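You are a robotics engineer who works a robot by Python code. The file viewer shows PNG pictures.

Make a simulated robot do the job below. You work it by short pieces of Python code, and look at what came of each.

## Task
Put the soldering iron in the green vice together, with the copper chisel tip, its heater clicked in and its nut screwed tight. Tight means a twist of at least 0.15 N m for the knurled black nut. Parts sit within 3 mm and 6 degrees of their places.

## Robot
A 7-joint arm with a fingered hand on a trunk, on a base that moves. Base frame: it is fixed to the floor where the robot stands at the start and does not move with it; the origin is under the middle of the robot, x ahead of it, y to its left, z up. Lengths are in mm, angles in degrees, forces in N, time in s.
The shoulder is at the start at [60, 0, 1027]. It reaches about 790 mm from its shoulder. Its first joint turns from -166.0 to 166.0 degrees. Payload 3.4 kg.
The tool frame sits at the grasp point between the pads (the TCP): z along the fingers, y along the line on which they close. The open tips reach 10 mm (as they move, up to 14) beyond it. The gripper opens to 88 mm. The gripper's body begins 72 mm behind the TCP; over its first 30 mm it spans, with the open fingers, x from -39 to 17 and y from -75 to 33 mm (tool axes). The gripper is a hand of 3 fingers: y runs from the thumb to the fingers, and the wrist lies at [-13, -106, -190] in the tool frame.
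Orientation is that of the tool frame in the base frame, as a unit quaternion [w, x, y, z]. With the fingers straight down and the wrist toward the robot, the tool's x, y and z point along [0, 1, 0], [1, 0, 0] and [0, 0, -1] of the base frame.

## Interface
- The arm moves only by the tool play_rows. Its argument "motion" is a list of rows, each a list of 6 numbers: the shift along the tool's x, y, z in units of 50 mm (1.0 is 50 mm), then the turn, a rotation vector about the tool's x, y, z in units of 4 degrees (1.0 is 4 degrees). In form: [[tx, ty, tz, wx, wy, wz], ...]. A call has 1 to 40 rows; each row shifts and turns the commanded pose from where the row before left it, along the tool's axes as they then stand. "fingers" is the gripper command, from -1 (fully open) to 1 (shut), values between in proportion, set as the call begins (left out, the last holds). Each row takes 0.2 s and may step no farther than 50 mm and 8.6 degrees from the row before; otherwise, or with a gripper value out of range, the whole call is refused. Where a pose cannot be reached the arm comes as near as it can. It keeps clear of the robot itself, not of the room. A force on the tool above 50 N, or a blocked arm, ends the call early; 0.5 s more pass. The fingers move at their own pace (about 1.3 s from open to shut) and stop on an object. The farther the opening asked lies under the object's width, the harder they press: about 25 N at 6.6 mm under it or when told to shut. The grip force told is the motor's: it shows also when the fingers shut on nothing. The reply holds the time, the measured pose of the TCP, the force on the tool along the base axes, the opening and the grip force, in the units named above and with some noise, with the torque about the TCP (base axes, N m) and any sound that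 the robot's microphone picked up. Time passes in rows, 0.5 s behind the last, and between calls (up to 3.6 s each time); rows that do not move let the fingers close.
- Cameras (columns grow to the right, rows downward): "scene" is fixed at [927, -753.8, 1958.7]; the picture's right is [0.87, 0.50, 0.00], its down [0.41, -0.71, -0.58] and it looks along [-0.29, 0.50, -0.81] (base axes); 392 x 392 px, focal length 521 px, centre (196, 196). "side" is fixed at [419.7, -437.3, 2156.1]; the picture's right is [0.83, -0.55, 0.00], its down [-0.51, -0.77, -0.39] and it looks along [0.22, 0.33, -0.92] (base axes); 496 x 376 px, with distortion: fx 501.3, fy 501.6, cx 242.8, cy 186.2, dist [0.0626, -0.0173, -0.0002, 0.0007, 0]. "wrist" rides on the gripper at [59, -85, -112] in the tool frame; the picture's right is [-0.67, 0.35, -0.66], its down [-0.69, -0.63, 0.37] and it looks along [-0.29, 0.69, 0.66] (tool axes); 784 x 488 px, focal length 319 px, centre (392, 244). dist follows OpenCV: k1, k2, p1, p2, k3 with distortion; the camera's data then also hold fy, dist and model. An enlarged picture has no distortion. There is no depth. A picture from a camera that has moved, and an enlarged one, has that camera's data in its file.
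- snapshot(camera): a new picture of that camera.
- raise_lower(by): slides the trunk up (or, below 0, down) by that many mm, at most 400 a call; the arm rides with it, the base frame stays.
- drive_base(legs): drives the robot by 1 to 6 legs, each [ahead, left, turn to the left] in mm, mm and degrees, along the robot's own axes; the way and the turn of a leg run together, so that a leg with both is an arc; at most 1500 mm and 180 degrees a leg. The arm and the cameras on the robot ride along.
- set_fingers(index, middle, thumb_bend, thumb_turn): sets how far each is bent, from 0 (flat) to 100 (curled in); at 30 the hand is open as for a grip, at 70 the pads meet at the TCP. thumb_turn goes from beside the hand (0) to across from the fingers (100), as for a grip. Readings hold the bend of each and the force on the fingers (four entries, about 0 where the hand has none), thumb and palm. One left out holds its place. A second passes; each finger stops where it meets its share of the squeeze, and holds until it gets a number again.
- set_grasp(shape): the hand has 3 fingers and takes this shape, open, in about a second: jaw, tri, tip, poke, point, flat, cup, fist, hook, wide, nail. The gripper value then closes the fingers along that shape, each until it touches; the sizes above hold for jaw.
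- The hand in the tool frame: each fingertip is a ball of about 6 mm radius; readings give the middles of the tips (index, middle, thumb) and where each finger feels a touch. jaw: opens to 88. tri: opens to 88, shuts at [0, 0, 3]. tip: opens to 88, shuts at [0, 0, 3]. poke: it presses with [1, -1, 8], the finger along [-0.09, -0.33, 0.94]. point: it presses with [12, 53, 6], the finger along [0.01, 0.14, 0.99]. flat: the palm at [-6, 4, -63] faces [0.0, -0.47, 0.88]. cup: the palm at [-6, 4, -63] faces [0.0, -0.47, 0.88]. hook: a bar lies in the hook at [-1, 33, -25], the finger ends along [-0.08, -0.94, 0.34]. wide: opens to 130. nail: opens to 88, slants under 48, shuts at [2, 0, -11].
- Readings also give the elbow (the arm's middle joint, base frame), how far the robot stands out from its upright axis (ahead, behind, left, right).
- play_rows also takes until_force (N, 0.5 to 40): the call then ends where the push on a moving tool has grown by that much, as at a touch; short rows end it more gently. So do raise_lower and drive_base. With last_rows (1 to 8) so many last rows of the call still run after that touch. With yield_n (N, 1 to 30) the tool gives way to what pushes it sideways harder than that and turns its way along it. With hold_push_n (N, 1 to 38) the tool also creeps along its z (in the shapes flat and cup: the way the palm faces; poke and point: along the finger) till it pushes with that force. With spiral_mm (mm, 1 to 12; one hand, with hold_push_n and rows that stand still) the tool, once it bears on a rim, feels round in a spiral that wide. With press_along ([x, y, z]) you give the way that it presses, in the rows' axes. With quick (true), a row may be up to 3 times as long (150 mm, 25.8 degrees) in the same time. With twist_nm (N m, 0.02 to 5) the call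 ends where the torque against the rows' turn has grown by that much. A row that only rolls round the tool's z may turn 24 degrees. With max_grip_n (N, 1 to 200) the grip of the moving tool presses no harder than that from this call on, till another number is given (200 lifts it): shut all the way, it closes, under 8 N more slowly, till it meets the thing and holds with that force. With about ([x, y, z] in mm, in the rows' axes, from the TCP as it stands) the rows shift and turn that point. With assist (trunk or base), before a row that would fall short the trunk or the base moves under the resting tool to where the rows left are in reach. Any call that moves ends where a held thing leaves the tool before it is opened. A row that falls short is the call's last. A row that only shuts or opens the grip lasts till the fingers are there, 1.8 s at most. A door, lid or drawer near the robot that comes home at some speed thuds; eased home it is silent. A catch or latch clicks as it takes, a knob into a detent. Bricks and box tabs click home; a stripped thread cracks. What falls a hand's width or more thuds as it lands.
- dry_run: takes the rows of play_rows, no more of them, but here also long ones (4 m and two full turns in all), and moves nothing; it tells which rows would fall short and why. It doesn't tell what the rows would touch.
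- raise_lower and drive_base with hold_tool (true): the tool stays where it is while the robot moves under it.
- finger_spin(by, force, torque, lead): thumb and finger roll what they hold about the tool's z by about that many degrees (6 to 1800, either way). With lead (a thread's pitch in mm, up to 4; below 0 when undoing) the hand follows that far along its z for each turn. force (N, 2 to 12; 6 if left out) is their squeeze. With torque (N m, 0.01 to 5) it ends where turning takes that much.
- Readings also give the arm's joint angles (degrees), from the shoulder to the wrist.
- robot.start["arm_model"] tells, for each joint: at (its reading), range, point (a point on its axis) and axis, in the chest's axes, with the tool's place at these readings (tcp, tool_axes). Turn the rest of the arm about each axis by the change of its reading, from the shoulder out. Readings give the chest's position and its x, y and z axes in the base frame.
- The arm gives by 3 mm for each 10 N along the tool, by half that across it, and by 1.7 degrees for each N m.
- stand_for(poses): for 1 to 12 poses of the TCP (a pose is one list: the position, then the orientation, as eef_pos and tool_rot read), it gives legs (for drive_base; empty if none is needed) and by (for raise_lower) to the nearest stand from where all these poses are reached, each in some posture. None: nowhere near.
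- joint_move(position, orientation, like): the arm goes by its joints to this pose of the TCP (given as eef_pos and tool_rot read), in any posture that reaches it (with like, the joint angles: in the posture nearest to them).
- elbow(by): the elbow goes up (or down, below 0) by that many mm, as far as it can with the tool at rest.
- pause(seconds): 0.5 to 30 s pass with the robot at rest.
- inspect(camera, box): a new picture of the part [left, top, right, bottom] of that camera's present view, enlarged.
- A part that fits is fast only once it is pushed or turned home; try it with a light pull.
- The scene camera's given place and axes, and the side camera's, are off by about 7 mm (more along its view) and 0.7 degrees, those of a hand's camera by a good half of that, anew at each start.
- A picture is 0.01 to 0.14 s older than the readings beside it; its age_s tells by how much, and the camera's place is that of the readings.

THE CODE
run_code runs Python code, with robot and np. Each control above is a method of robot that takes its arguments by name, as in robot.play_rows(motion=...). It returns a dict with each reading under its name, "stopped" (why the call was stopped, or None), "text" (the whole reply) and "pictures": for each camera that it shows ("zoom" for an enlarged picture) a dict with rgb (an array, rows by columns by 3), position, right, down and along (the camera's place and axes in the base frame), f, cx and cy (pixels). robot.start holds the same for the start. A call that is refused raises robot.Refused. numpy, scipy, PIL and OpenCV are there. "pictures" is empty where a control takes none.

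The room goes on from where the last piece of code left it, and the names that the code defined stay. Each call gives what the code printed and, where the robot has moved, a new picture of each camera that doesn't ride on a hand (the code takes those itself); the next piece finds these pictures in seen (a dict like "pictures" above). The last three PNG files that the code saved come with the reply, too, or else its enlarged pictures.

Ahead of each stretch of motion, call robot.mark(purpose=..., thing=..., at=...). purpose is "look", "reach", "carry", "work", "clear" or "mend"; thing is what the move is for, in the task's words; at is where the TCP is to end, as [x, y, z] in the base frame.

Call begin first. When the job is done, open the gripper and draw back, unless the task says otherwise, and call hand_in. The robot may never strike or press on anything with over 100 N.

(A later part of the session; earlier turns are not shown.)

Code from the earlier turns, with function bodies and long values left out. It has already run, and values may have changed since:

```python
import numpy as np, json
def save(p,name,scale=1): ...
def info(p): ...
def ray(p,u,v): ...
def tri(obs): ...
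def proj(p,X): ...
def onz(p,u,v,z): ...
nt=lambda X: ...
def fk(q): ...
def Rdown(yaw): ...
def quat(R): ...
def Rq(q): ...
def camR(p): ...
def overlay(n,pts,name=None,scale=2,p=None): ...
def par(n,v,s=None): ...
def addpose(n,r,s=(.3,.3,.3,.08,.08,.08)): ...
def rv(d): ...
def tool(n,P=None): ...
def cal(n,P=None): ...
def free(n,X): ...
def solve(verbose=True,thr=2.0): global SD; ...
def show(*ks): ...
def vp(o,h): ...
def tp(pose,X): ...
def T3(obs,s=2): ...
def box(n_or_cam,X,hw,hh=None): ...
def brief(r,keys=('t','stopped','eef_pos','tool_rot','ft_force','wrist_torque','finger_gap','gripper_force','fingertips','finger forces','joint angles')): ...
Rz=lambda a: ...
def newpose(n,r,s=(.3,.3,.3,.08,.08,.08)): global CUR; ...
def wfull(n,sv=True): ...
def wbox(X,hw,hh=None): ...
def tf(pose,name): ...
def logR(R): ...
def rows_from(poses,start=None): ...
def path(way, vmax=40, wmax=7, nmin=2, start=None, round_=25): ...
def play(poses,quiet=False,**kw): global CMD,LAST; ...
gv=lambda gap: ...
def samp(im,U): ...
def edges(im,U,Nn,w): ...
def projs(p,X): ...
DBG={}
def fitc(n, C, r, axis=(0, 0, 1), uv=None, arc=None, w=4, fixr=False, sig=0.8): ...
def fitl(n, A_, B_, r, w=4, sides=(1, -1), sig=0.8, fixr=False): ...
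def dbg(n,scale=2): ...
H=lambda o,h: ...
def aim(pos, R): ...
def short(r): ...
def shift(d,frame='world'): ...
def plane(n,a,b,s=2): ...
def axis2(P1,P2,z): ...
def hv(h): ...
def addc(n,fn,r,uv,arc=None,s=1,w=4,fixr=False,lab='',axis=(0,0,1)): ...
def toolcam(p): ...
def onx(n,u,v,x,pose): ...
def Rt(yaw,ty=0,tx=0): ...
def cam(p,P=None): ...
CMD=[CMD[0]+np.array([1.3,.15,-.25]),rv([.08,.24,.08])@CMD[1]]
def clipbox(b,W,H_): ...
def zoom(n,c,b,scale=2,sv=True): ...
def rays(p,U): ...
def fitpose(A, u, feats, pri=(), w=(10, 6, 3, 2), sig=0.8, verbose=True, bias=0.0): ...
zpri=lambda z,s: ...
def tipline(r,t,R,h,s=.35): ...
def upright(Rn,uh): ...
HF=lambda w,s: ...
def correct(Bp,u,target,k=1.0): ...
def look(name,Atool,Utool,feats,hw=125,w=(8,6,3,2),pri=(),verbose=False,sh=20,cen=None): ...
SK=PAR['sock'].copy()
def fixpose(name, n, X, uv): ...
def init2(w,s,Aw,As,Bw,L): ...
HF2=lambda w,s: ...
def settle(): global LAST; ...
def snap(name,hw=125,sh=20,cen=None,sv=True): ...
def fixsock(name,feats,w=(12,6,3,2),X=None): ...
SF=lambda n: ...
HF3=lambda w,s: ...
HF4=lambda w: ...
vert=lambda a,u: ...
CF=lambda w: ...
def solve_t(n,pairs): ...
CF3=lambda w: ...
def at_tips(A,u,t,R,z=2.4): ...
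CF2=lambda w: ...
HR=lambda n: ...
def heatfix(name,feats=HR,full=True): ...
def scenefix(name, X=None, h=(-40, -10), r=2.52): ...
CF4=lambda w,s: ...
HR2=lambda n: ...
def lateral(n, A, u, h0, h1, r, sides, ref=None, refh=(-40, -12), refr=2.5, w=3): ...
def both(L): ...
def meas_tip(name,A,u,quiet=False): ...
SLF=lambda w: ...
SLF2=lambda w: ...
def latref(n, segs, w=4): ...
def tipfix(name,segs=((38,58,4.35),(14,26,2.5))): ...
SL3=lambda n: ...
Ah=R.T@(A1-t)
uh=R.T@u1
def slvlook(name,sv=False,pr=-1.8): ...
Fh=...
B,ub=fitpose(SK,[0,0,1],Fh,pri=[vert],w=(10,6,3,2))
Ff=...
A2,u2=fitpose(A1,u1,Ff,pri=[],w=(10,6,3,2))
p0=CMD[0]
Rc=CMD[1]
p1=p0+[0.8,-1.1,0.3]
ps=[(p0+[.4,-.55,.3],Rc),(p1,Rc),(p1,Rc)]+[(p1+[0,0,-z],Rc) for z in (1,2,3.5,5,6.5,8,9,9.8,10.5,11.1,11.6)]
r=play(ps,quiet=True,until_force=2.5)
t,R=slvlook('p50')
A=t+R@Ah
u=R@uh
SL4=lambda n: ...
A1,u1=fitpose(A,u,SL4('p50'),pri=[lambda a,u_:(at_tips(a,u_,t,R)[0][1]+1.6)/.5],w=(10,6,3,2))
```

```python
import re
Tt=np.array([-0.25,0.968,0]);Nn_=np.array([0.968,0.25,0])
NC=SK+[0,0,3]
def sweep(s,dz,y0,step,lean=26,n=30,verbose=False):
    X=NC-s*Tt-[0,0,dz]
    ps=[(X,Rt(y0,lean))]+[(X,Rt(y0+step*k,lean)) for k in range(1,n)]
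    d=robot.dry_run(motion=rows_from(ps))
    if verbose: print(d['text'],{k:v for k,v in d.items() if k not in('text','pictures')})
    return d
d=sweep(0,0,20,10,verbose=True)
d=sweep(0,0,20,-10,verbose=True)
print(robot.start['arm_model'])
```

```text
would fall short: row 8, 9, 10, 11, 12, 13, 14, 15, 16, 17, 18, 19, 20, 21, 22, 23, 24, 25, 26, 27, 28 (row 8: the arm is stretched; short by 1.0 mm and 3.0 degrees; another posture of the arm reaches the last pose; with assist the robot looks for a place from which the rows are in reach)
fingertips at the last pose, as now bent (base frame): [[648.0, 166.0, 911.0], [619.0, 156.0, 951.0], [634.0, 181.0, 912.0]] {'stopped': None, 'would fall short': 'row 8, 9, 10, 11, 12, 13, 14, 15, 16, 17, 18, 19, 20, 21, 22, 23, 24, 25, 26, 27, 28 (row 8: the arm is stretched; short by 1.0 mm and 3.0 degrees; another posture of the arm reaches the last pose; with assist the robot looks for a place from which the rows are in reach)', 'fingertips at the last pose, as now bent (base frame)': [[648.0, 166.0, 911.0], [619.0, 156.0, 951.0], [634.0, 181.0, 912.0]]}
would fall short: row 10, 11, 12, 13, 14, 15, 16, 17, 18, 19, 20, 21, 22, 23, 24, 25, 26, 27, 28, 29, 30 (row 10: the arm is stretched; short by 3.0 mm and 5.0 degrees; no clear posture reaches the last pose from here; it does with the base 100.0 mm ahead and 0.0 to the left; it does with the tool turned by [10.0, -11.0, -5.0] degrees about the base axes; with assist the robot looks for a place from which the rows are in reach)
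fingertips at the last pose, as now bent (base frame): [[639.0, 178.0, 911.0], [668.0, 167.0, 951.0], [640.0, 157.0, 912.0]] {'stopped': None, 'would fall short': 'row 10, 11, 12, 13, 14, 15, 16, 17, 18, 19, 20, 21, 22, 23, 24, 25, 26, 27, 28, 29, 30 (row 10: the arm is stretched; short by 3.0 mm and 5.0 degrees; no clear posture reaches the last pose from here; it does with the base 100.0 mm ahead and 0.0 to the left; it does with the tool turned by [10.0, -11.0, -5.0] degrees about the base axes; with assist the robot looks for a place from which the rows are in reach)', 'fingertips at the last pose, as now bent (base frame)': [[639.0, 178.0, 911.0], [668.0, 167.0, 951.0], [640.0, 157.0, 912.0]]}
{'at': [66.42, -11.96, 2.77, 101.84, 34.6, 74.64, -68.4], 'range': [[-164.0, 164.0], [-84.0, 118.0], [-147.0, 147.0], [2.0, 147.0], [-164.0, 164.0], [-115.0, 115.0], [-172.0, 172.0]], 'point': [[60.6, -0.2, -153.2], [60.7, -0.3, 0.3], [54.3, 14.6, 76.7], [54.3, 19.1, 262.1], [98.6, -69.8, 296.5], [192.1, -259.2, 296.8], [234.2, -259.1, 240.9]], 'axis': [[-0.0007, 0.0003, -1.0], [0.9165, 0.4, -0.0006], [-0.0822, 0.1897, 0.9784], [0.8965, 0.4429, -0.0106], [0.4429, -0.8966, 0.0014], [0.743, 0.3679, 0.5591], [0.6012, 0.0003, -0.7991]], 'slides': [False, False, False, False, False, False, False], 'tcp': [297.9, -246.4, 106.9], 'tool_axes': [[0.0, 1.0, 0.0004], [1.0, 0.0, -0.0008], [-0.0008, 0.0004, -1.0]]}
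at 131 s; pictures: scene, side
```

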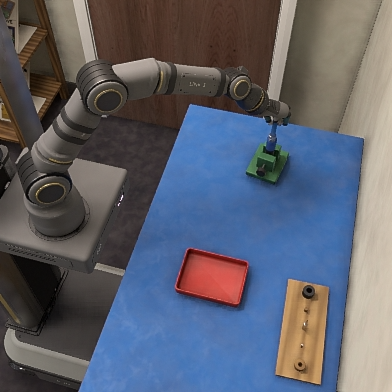

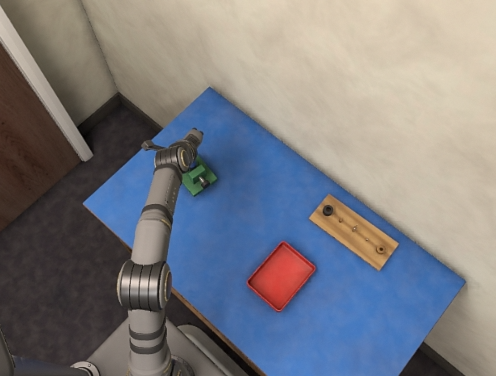

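```python
def firstfail(d):
    f=d.get('would fall short')
    if not f: return None,''
    return int(re.match(r'row (\d+)',f).group(1)),re.search(r'\(row \d+: ([^;]*)',f).group(1)
for s in (0,150,250,370):
  for dz in (0,80):
    y0=20-s*0.1;o=[]
    for st in (10,-10):
        k,why=firstfail(sweep(s,dz,y0,st,n=20));o.append((None if k is None else y0+st*(k-2),why))
    print(s,dz,o)
```

```text
0 0 [(80.0, 'the arm is stretched'), (-60.0, 'the arm is stretched')]
0 80 [(90.0, 'the arm is stretched'), (-60.0, 'the arm is stretched')]
150 0 [(105.0, 'the arm is stretched'), (-105.0, 'joint 6 at its end (1 is at the shoulder)')]
150 80 [(105.0, 'the arm is stretched'), (-105.0, 'the arm is stretched')]
250 0 [(115.0, 'the arm is stretched'), (-135.0, 'joint 6, 7 at its end (1 is at the shoulder)')]
250 80 [(115.0, 'the arm is stretched'), (-135.0, 'joint 6, 7 at its end (1 is at the shoulder)')]
370 0 [(103.0, 'joint 6 at its end (1 is at the shoulder)'), (-157.0, 'joint 6, 7 at its end (1 is at the shoulder)')]
370 80 [(103.0, 'the arm is stretched'), (-157.0, 'joint 5, 6 at its end (1 is at the shoulder)')]
at 131 s; pictures: scene, side
```

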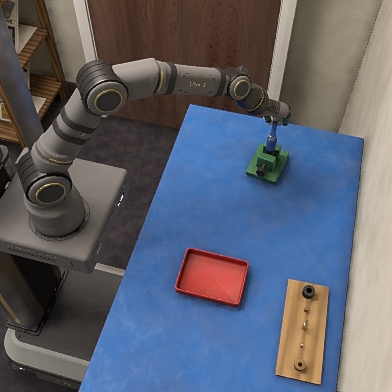

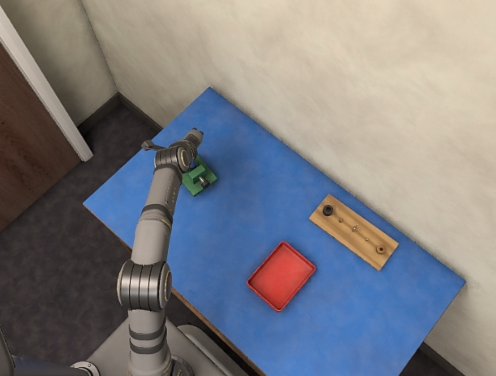

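```python
xh=CMD[1][:,0]*[1,1,0];xh/=np.linalg.norm(xh)
RN=Rt(-10,26);NUT=H('nut2',0);pre=NUT+[-8,-4,58]
robot.mark(purpose='clear',thing='sleeve',at=[float(x) for x in CMD[0]-xh*45+[0,0,10]])
way=[(CMD[0]-xh*60+[0,0,10],CMD[1]),(pre+[-25,30,45],RN),(pre,RN)]
ps=[CMD]*2+path(way,vmax=40,wmax=6,round_=25)
print(np.array([p for p,_ in ps]));print(robot.dry_run(motion=rows_from(ps))['text'])
k=next(i for i,(p,_) in enumerate(ps) if np.linalg.norm(p-CMD[0])>50);print(k)
```

```text
[[ 643.4   169.1   960.1 ]
 [ 643.4   169.1   960.1 ]
 [ 645.23  164.3   960.96]
 [ 650.73  149.91  963.52]
 [ 660.3   126.18  967.21]
 [ 678.9    96.82  964.56]
 [ 703.59   68.15  954.97]
 [ 728.33   39.51  945.33]
 [ 753.07   10.86  935.68]
 [ 777.8   -17.78  926.03]
 [ 802.54  -46.42  916.38]
 [ 827.28  -75.07  906.73]
 [ 852.   -103.69  897.05]
 [ 871.81 -126.89  880.82]
 [ 883.1  -140.39  862.03]
 [ 889.66 -148.26  850.23]
 [ 891.84 -150.88  846.3 ]]
every row is in reach
fingertips at the last pose, as now bent (base frame): [[900.0, -150.0, 844.0], [884.0, -177.0, 884.0], [879.0, -148.0, 845.0]]
5
at 131 s; pictures: scene, side
```

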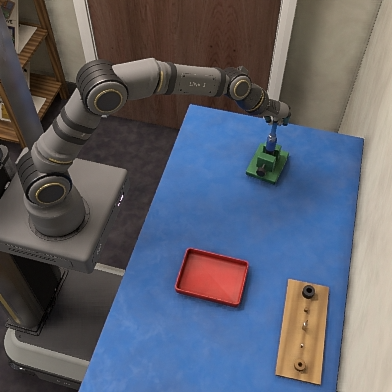

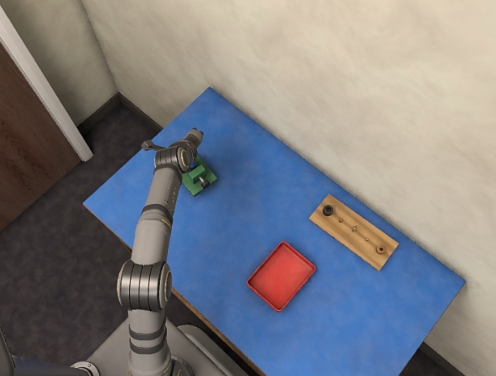

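```python
robot.mark(purpose='clear',thing='sleeve',at=[float(x) for x in CMD[0]])
r=play([CMD],quiet=True,fingers=gv(36));short(r)
if r['finger_gap']>28:
    robot.mark(purpose='reach',thing='knurled black nut',at=[float(x) for x in NUT+[0,0,15]])
    r=play(ps[2:],quiet=True);short(r)
    r=robot.set_grasp(shape='jaw');LAST=r;short(r)
    newpose('p51',r);wfull('wf_p51',True);zoom('p51w','wrist',wbox(NUT+[0,0,10],90));zoom('p51i','scene',box('scene',SK+[0,0,25],30))
```

```text
err to aim [ 0.3 -0.3 -0.8] [0. 0. 0.]
t=132.6; eef_pos=[643.7, 168.8, 959.3]; ft_force=[0.6, 0.0, 0.3]; wrist_torque=[0.0, 0.02, 0.02]; finger_gap=35.8; gripper_force=0.1; fingertips=[[0.1, 23.7, 3.1], [-7.4, -2.9, -40.2], [-0.4, -24.6, 3.0]]; finger forces=[0.1, 0.0, 0.1, 0.0, 0.2, 0.0]; bend=[53.0, 93.0, 54.0, 100.0] | stopped: None
   > mean force: [-0.25, -0.18, 0.85]
  err to aim [-1.54 -2.32  0.4 ] [-0.16 -0.07 -0.1 ]
t=136.8; eef_pos=[890.3, -153.2, 846.7]; ft_force=[0.3, 0.8, 0.3]; wrist_torque=[-0.01, -0.01, -0.01]; finger_gap=36.7; gripper_force=0.0; fingertips=[[0.1, 23.7, 3.1], [-6.7, -3.2, -39.0], [-0.4, -24.6, 3.0]]; finger forces=[0.0, 0.0, 0.0, 0.1, 0.0, 0.0]; bend=[53.0, 93.0, 54.0, 100.0] | stopped: None
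t=137.7; eef_pos=[890.6, -153.6, 847.1]; ft_force=[0.0, -0.2, 0.6]; wrist_torque=[0.01, -0.01, 0.0]; finger_gap=80.8; gripper_force=0.0; fingertips=[[5.3, 46.3, 2.3], [-9.7, 44.7, 4.4], [1.4, -48.4, 1.0]]; finger forces=[0.0, 0.0, 0.0, 0.1, 0.0, 0.0]; bend=[32.0, 34.0, 34.0, 97.0] | stopped: None
at 140 s; pictures: scene, side, wf_p51.png, p51w.png, p51i.png
```

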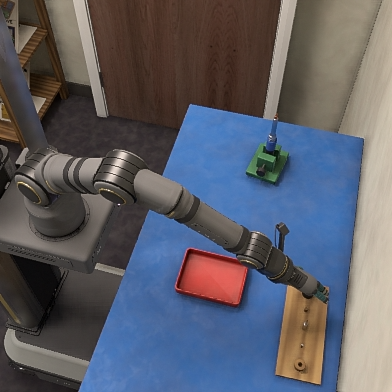

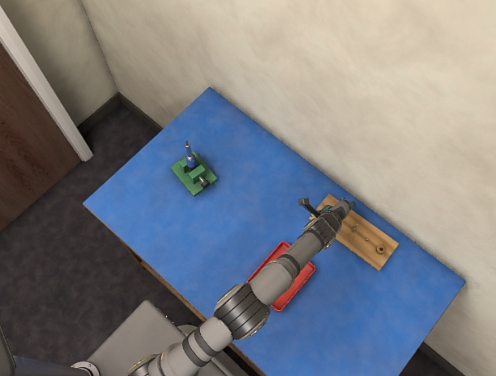

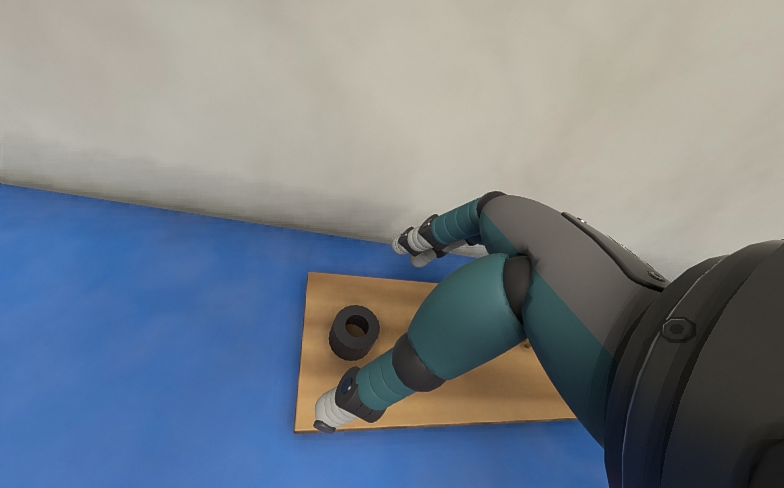

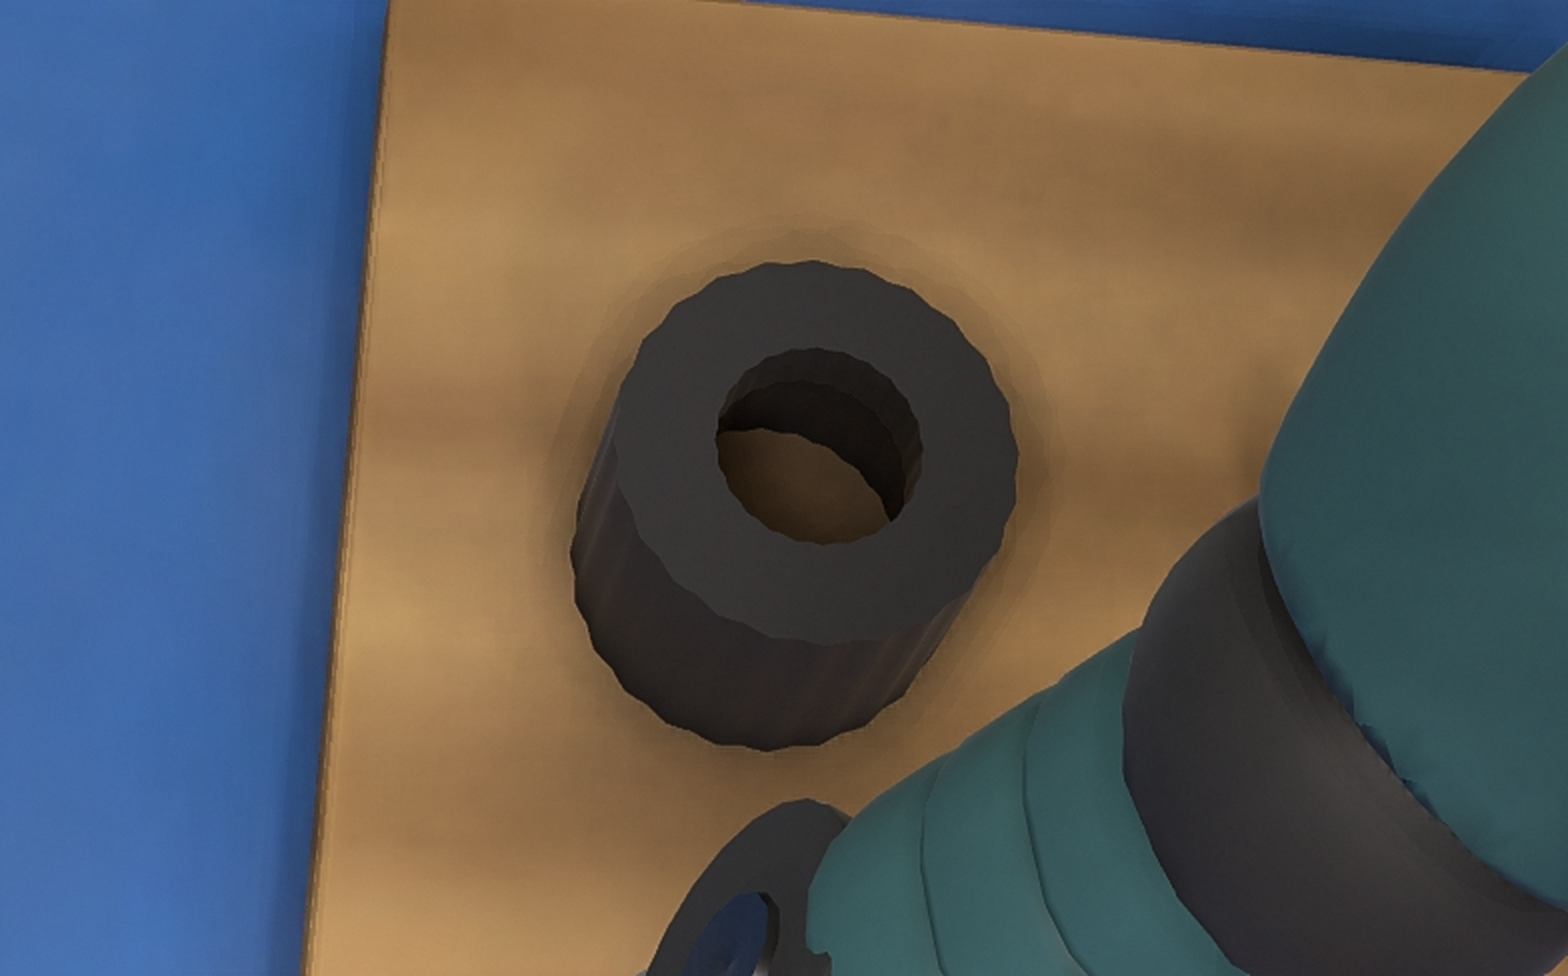

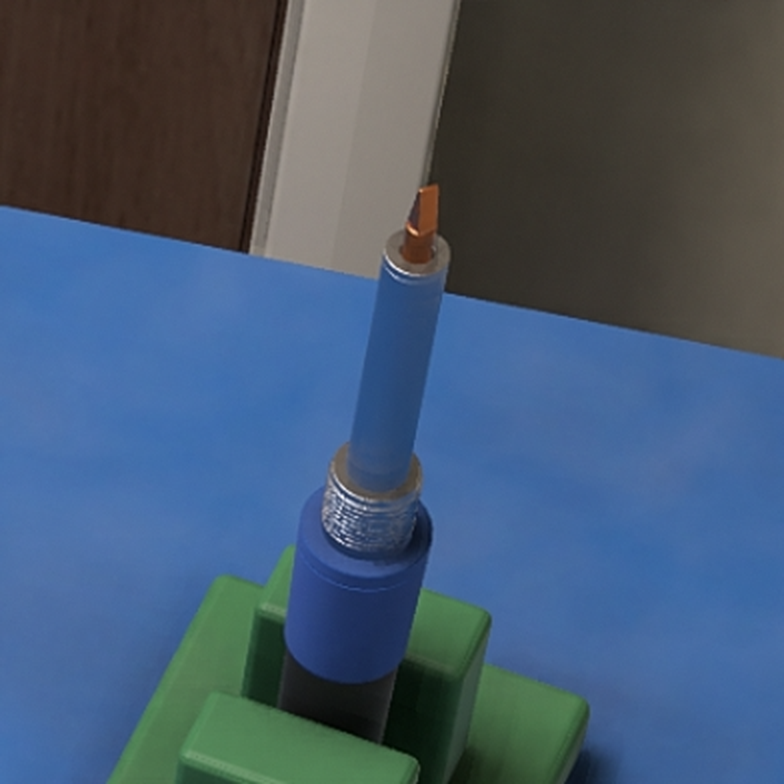

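```python
t,R=tool('p51');short(robot.pause(seconds=0.5)) if False else None
NF=lambda w:[('cir',w,19.3,14.1,[(200,30)]),('cir',w,19.3,7.15,[(30,190)]),('cir',w,0,14.1,[(60,170)])]
A,u=fitpose(NUT,[0,0,1],NF('p51w'),pri=[vert,zpri(788.3,.3)],w=(20,10,5,3));print(A,t);dbg('p51w')
for h,r0,arc in((19.3,14.1,[(200,30)]),(19.3,7.15,[(30,190)]),(0,14.1,[(60,170)])):
    print(fitc('p51w',A+[0,0,h],r0,arc=arc,w=3))
DBG.pop('p51w',None)
```

```text
('cir', 'p51w', 19.3, 14.1) 0 med 0.11 mad 0.46
    ('cir', 'p51w', 19.3, 7.15) 0 med 0.30 mad 0.20
    ('cir', 'p51w', 0, 14.1) 0 med -0.45 mad 0.36
   sd [0.18 0.05 0.35 0.03 0.03]
[ 899.51 -147.96  787.15] [ 890.6 -153.6  847.1]
(array([410.31, 222.02]), np.float64(14.09913380622922), 0.5261739738906647)
(array([410.21, 221.9 ]), np.float64(7.253231111949696), 0.26018331090061664)
(array([382.1 , 278.77]), np.float64(14.206320561067574), 0.557613710866322)
at 140 s; pictures: p51w_f.png
```

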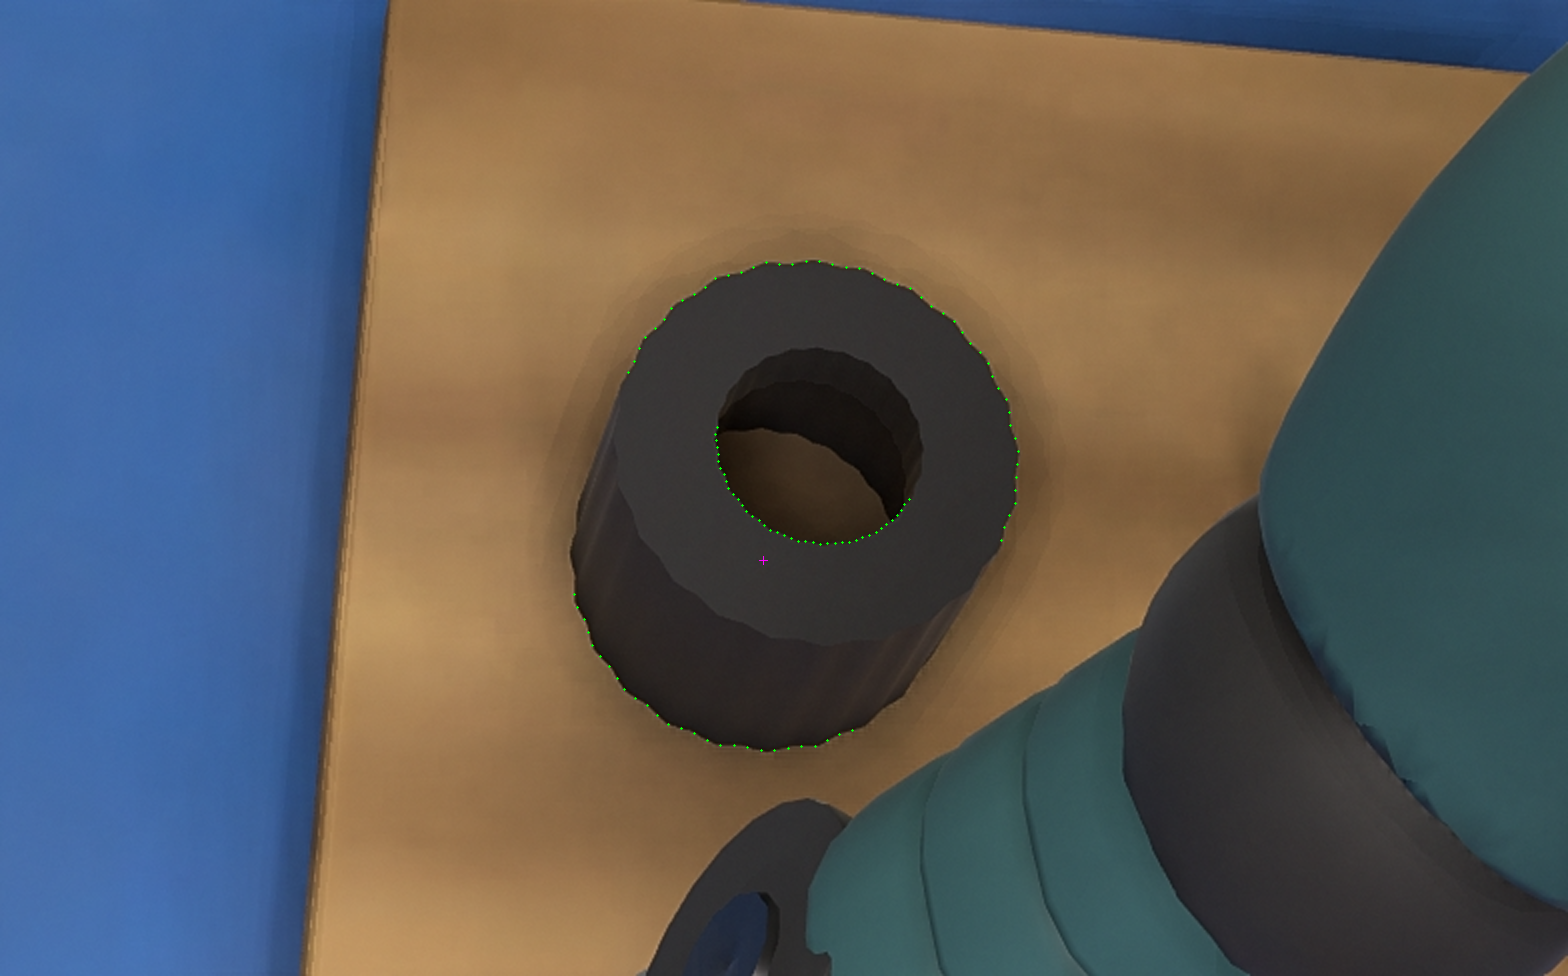

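```python
xh=CMD[1][:,0]*[1,1,0];xh/=np.linalg.norm(xh);yh=CMD[1][:,1]
goal=A+[0,0,16.2]-xh*0.2+yh*0.5
d=goal-t;print(d)
p1=CMD[0]+d
r=play(path([(p1+[0,0,18],CMD[1]),(p1,CMD[1])],vmax=10,round_=6),quiet=True,fingers=gv(42));short(r)
newpose('p52',r);t,R=tool('p52');wfull('wf_p52',False);zoom('p52w','wrist',wbox(A+[0,0,12],110),sv=False)
A,u=fitpose(A,[0,0,1],[('cir','p52w',19.3,14.1,[(170,250)]),('cir','p52w',19.3,7.2,[(30,190)]),('cir','p52w',0,14.1,[(130,170)])],pri=[vert,zpri(788.3,.5)],w=(20,10,5,3));dbg('p52w')
def tips_rel(r,A,t,R):
    xh=R[:,0]*[1,1,0];xh/=np.linalg.norm(xh);yh=np.cross([0,0,-1],xh)
    for nme,f in zip(('index','middle','thumb'),r['fingertips']):
        v=t+R@np.array(f)-A;print('  ',nme,'side %.1f along %.1f height %.1f'%(v@xh,v@yh,v[2]))
print(A);tips_rel(r,A,t,R)
```

```text
[  9.37   5.36 -43.75]
  err to aim [ 0.39 -0.58  0.35] [-0.15  0.09 -0.06]
t=144.0; eef_pos=[901.6, -146.1, 802.9]; ft_force=[-0.2, 0.1, 0.3]; wrist_torque=[0.0, 0.02, -0.01]; finger_gap=42.5; gripper_force=0.2; fingertips=[[5.1, 26.8, 2.9], [-8.8, 26.9, 2.6], [-0.1, -28.6, 3.5]]; finger forces=[0.1, 0.1, 0.0, 0.0, 0.1, 0.0]; bend=[51.0, 51.0, 51.0, 100.0] | stopped: None
    ('cir', 'p52w', 19.3, 14.1) 0 med 0.17 mad 0.44
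    ('cir', 'p52w', 19.3, 7.2) 0 med 0.04 mad 0.20
    ('cir', 'p52w', 0, 14.1) 0 med -0.73 mad 0.54
   sd [0.33 0.07 0.56 0.03 0.03]
[ 901.26 -147.67  786.16]
   index side 7.5 along 26.9 height 16.3
   middle side -5.2 along 27.0 height 10.5
   thumb side 3.0 along -28.5 height 13.6
at 144 s; pictures: scene, side, p52w_f.png
```

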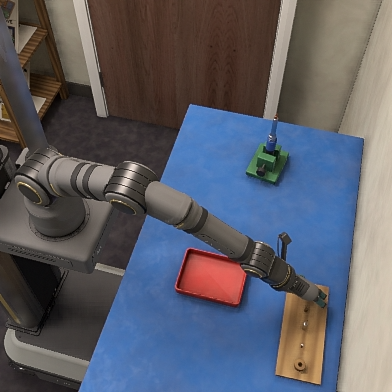

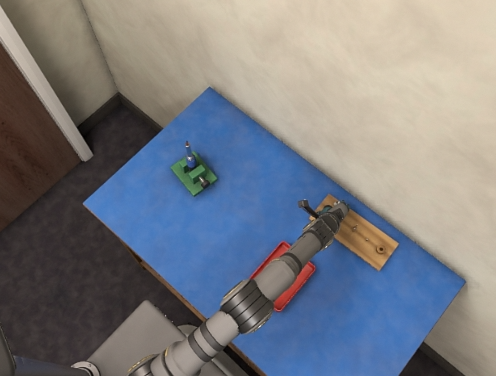

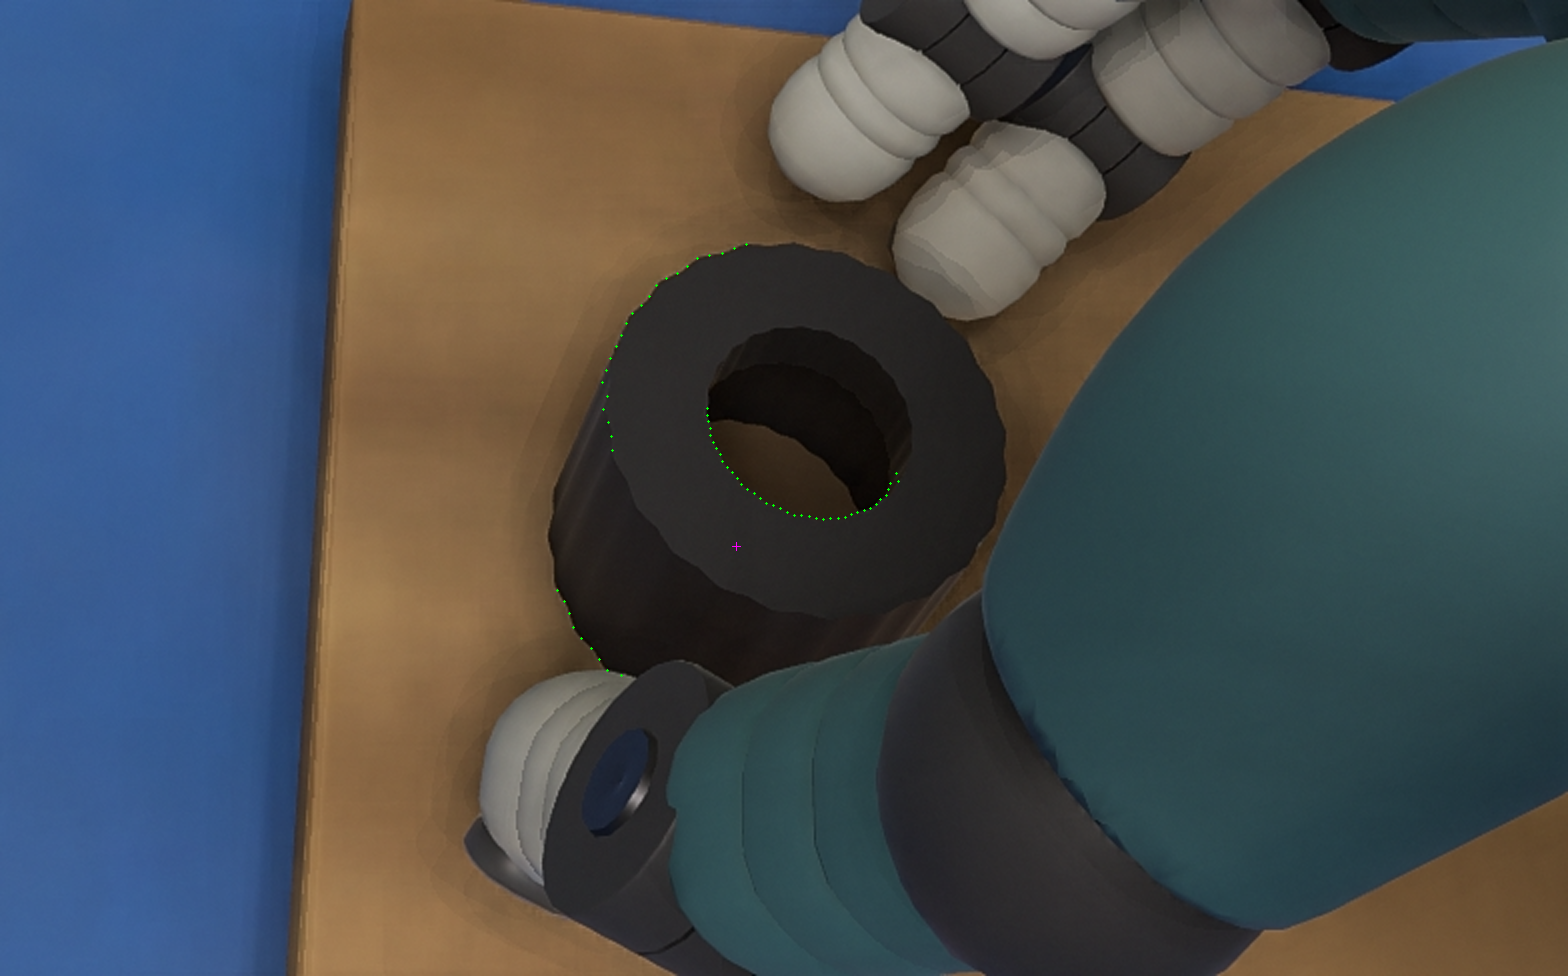

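```python
NF=lambda w:[('cir',w,19.3,14.1,[(195,30)]),('cir',w,19.3,7.2,[(30,190)]),('cir',w,0,14.1,[(135,170)])]
for s_ in (.05,5):
    A2,u=fitpose(A,[0,0,1],NF('p52w'),pri=[vert,zpri(788.3,s_)],w=(8,5,3));print(A2);tips_rel(r,A2,t,R)
DBG.pop('p52w',None)
```

```text
('cir', 'p52w', 19.3, 14.1) 0 med 0.07 mad 0.44
    ('cir', 'p52w', 19.3, 7.2) 0 med 0.04 mad 0.20
    ('cir', 'p52w', 0, 14.1) 0 med -0.60 mad 0.46
   sd [0.19 0.06 0.3  0.03 0.03]
[ 901.04 -147.64  786.56]
   index side 7.5 along 27.1 height 15.9
   middle side -5.2 along 27.2 height 10.1
   thumb side 3.0 along -28.3 height 13.2
    ('cir', 'p52w', 19.3, 14.1) 0 med 0.08 mad 0.44
    ('cir', 'p52w', 19.3, 7.2) 0 med 0.04 mad 0.20
    ('cir', 'p52w', 0, 14.1) 0 med -0.59 mad 0.46
   sd [0.19 0.06 0.3  0.03 0.03]
[ 901.05 -147.64  786.54]
   index side 7.5 along 27.1 height 15.9
   middle side -5.2 along 27.2 height 10.2
   thumb side 3.0 along -28.3 height 13.2
at 144 s; pictures: none, as the robot has not moved
```

```python
p1=CMD[0]-xh*1.7+[0,0,-0.5]
r=play([(p1,CMD[1])]*8,quiet=True,fingers=1,max_grip_n=6);short(r)
newpose('p53',r);t,R=tool('p53');wfull('wf_p53',False);zoom('p53w','wrist',wbox(A+[0,0,12],110),sv=False)
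NF=lambda w:[('cir',w,19.3,14.1,[(195,250),(320,30)]),('cir',w,19.3,7.2,[(30,190)]),('cir',w,0,14.1,[(150,170)])]
A1,u1=fitpose(A2,[0,0,1],NF('p53w'),pri=[],w=(16,8,5,3));print(A1,u1*57.3);tips_rel(r,A1,t,R);dbg('p53w')
```

```text
err to aim [ 0.28 -0.9   0.05] [-0.15  0.09 -0.06]
t=146.0; eef_pos=[901.2, -148.1, 802.1]; ft_force=[-0.9, -0.2, -0.2]; wrist_torque=[0.01, 0.01, 0.02]; finger_gap=21.9; gripper_force=4.2; fingertips=[[5.2, 16.2, 3.1], [-9.8, 15.5, 2.8], [0.2, -19.2, 3.2]]; finger forces=[3.2, 1.4, 0.1, 0.0, 4.4, 0.1]; bend=[61.0, 61.0, 59.0, 100.0] | stopped: None
   > mean force: [0.15, 0.28, -0.01]
   > touch: [[4.7, 12.1, 2.5], [-9.4, 11.5, 3.7], [-0.2, -14.5, 2.0]]
    ('cir', 'p53w', 19.3, 14.1) 0 med 0.01 mad 0.40
    ('cir', 'p53w', 19.3, 7.2) 0 med -0.04 mad 0.21
    ('cir', 'p53w', 0, 14.1) 0 med -0.09 mad 0.46
   sd [0.4  0.18 0.4  0.52 0.65]
[ 900.74 -148.53  786.59] [ 0.22 -0.37 57.3 ]
   index side 6.5 along 16.6 height 15.0
   middle side -7.1 along 15.9 height 8.7
   thumb side 2.1 along -18.8 height 12.7
at 146 s; pictures: scene, side, p53w_f.png
```

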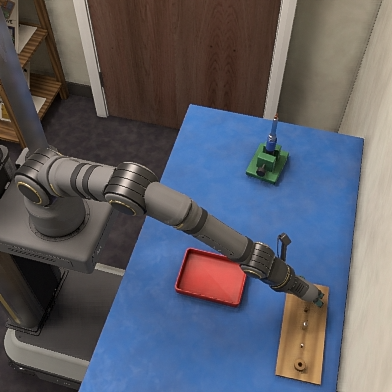

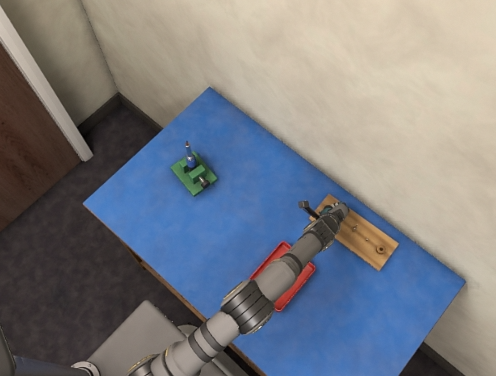

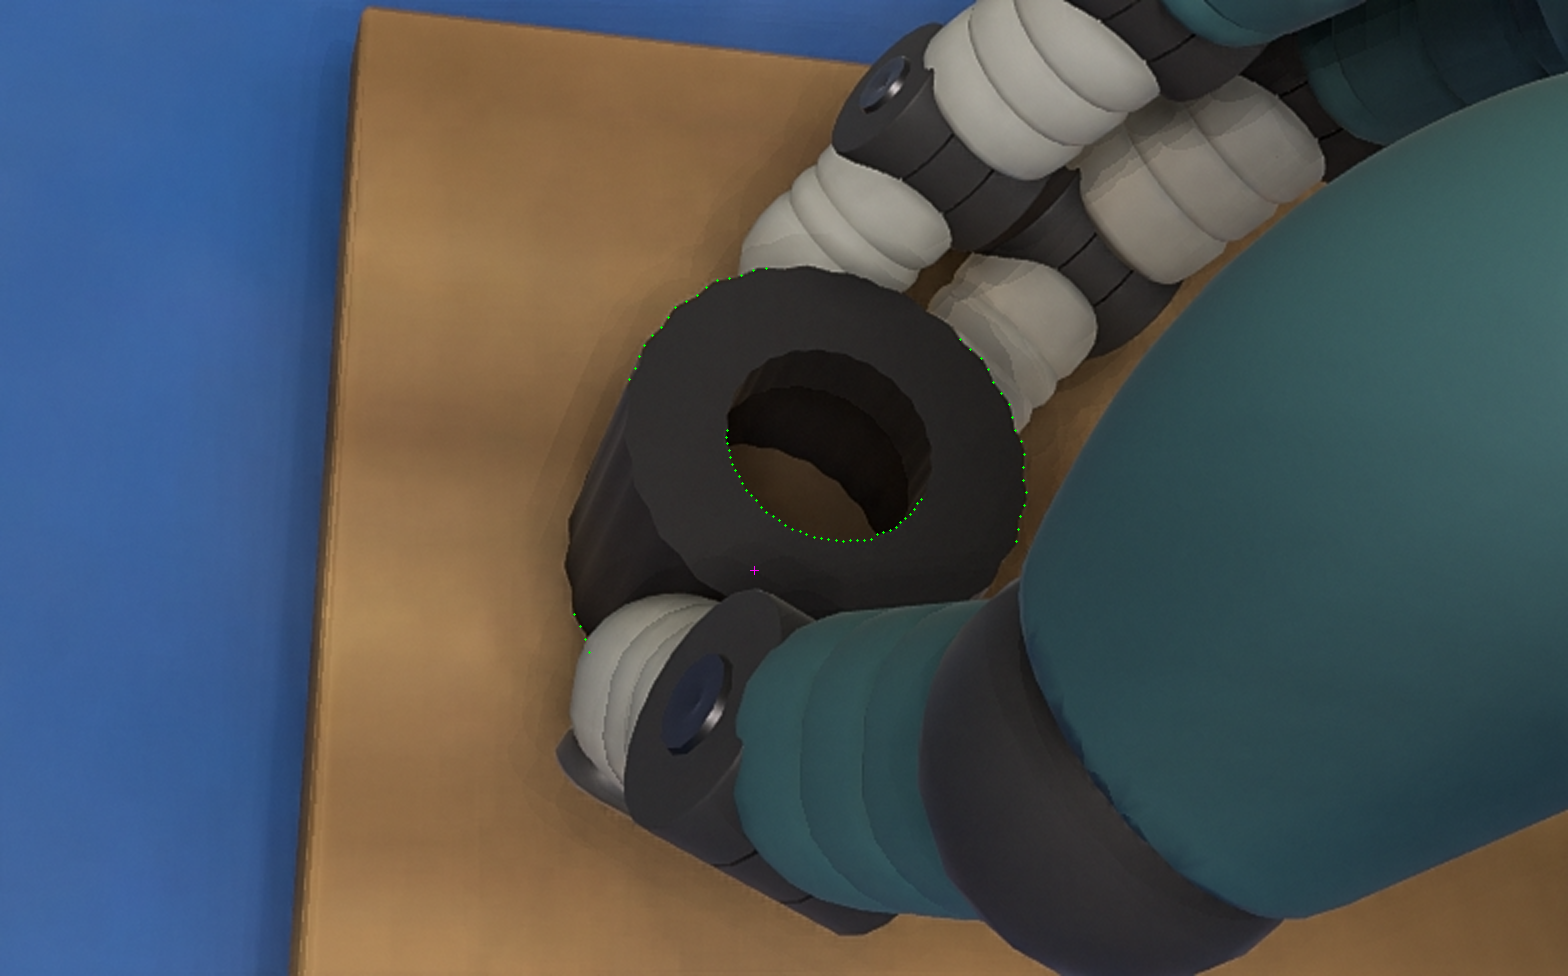

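```python
Ah=R.T@(A1-t);uh=R.T@u1;print(Ah,uh)
RS=Rt(80,26);tgt=np.array([641.0,170.4,1015.0]);P=tgt-RS@Ah;P0=P-270*Tt
way=[(CMD[0]+[0,0,40],CMD[1]),(P0,RS)]
ps=path(way,vmax=30,wmax=7,round_=20)
d=robot.dry_run(motion=rows_from(ps));print(P,P0,len(ps),d['text'])
robot.mark(purpose='carry',thing='knurled black nut',at=[float(x) for x in P])
if not d.get('would fall short'):
    r=play(ps,quiet=True);short(r);print(r['joint angles'],r['robot x, y, heading'])
    newpose('p54',r);t,R=tool('p54');wfull('wf_p54',False);zoom('p54w','wrist',wbox(t,110),sv=False)
    A1,u1=fitpose(t+R@Ah,R@uh,NF('p54w'),pri=[],w=(16,8,5,3));print(R.T@(A1-t),u1*57.3);tips_rel(r,A1,t,R);dbg('p54w')
```

```text
[-7.22 -0.37 13.74] [ 0.43  0.   -0.9 ]
[ 640.61  170.84 1030.51] [ 708.11  -90.52 1030.51] 20 every row is in reach
fingertips at the last pose, as now bent (base frame): [[705.0, -74.0, 1030.0], [718.0, -76.0, 1024.0], [703.0, -109.0, 1028.0]]
  err to aim [-0.01  0.42  0.19] [-0.18 -0.34 -0.33]
t=150.4; eef_pos=[708.1, -90.1, 1030.7]; ft_force=[0.5, 0.1, 0.3]; wrist_torque=[-0.01, 0.01, 0.0]; finger_gap=20.1; gripper_force=4.0; fingertips=[[5.1, 14.9, 3.0], [-9.2, 16.3, 2.3], [1.1, -19.7, 3.3]]; finger forces=[2.9, 2.0, 0.0, 0.0, 4.7, 0.0]; bend=[61.0, 61.0, 60.0, 100.0] | stopped: None
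   > touch: [[4.3, 11.2, 3.2], [-7.8, 11.8, 4.0], [-1.2, -15.0, 2.2]]
[33.7, 54.8, 65.2, 57.2, -4.7, 83.6, -42.5] [223.2, -317.0, 14.6]
    ('cir', 'p54w', 19.3, 14.1) 0 med 0.05 mad 0.50
    ('cir', 'p54w', 19.3, 7.2) 0 med 0.02 mad 0.19
    ('cir', 'p54w', 0, 14.1) 0 med -0.08 mad 0.27
   sd [0.19 0.38 0.39 0.68 0.55]
[-6.89 -0.36 14.24] [ 2.94 -1.1  57.21]
   index side 6.0 along 15.3 height 15.3
   middle side -7.2 along 16.7 height 9.7
   thumb side 2.5 along -19.3 height 13.4
at 150 s; pictures: scene, side, p54w_f.png
```

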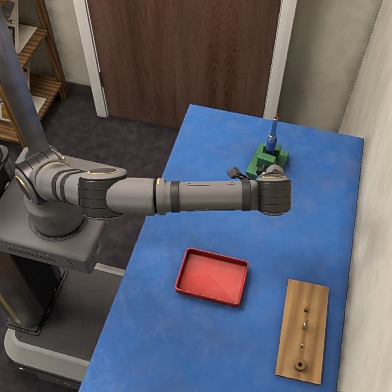

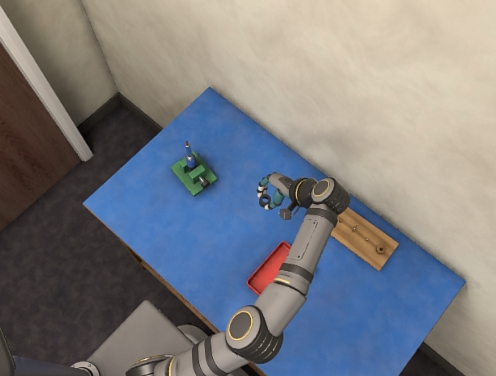

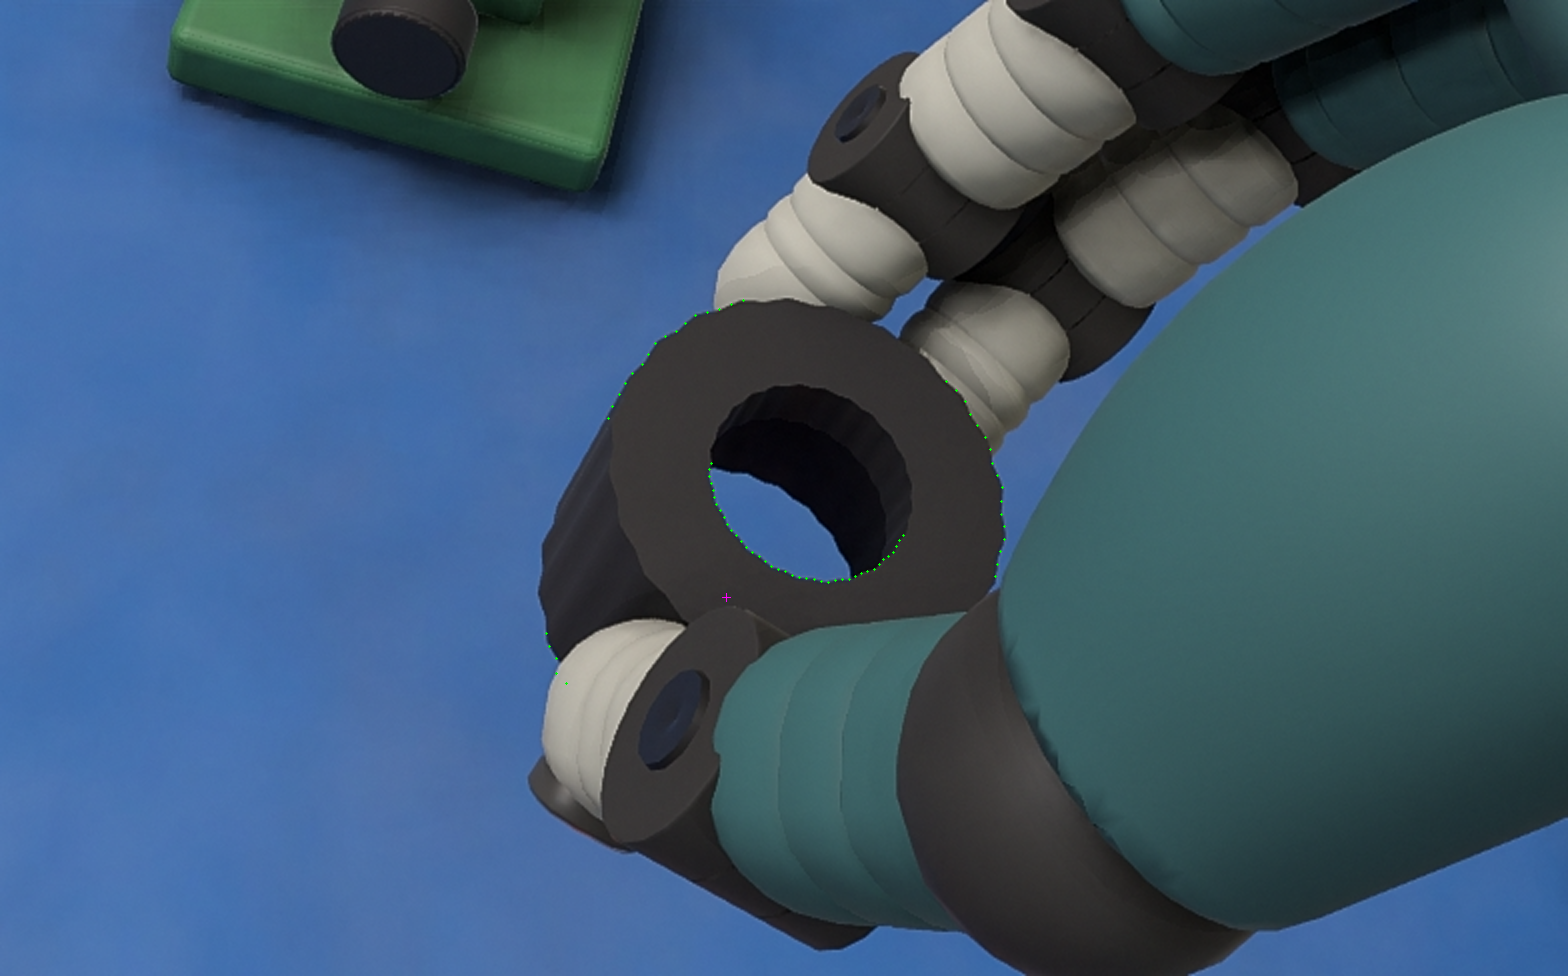

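```python
q=dict(seen['scene']);
for uv in((110,118),(180,118),(40,150),(10,150)):
    X=onz(q,*uv,0);print(uv,X,'n,t',X@Nn_,X@Tt)
Ah=R.T@(A1-t);uh=R.T@u1
r=robot.drive_base(legs=[[0,270,0]]);LAST=r;short(r);print(r['robot x, y, heading'])
CMD=[np.array(r['eef_pos'],float),Rq(r['tool_rot'])]
newpose('p55',r);t,R=tool('p55');wfull('wf_p55',False);zoom('p55w','wrist',wbox(t+[0,0,-45],150),sv=True);zoom('p55s','scene',box('scene',t+[0,0,-60],34));zoom('p55d','side',box('side',t+[0,0,-40],34))
```

```text
(110, 118) [-402.66  659.46    0.  ] n,t -224.9132560424897 739.0246699123634
(180, 118) [-89.88 840.29  -0.  ] n,t 123.065983811329 835.8752339589084
(40, 150) [-574.65  310.11    0.  ] n,t -478.7330479835591 443.84902064207154
(10, 150) [-702.45  236.22    0.  ] n,t -620.9120561615711 404.27735785148866
t=152.4; eef_pos=[640.0, 169.7, 1031.2]; ft_force=[-0.6, 0.3, -0.3]; wrist_torque=[0.01, 0.0, -0.03]; finger_gap=20.1; gripper_force=4.3; fingertips=[[5.1, 14.9, 3.0], [-9.2, 16.3, 2.3], [1.1, -19.7, 3.3]]; finger forces=[2.8, 2.0, 0.0, 0.0, 4.6, 0.1]; bend=[61.0, 61.0, 60.0, 100.0] | stopped: None
   > touch: [[4.6, 10.9, 2.8], [-8.2, 11.7, 3.6], [-0.9, -15.1, 2.8]]
[159.7, -57.0, 14.7]
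at 152 s; pictures: scene, side, p55w.png, p55s.png, p55d.png
```

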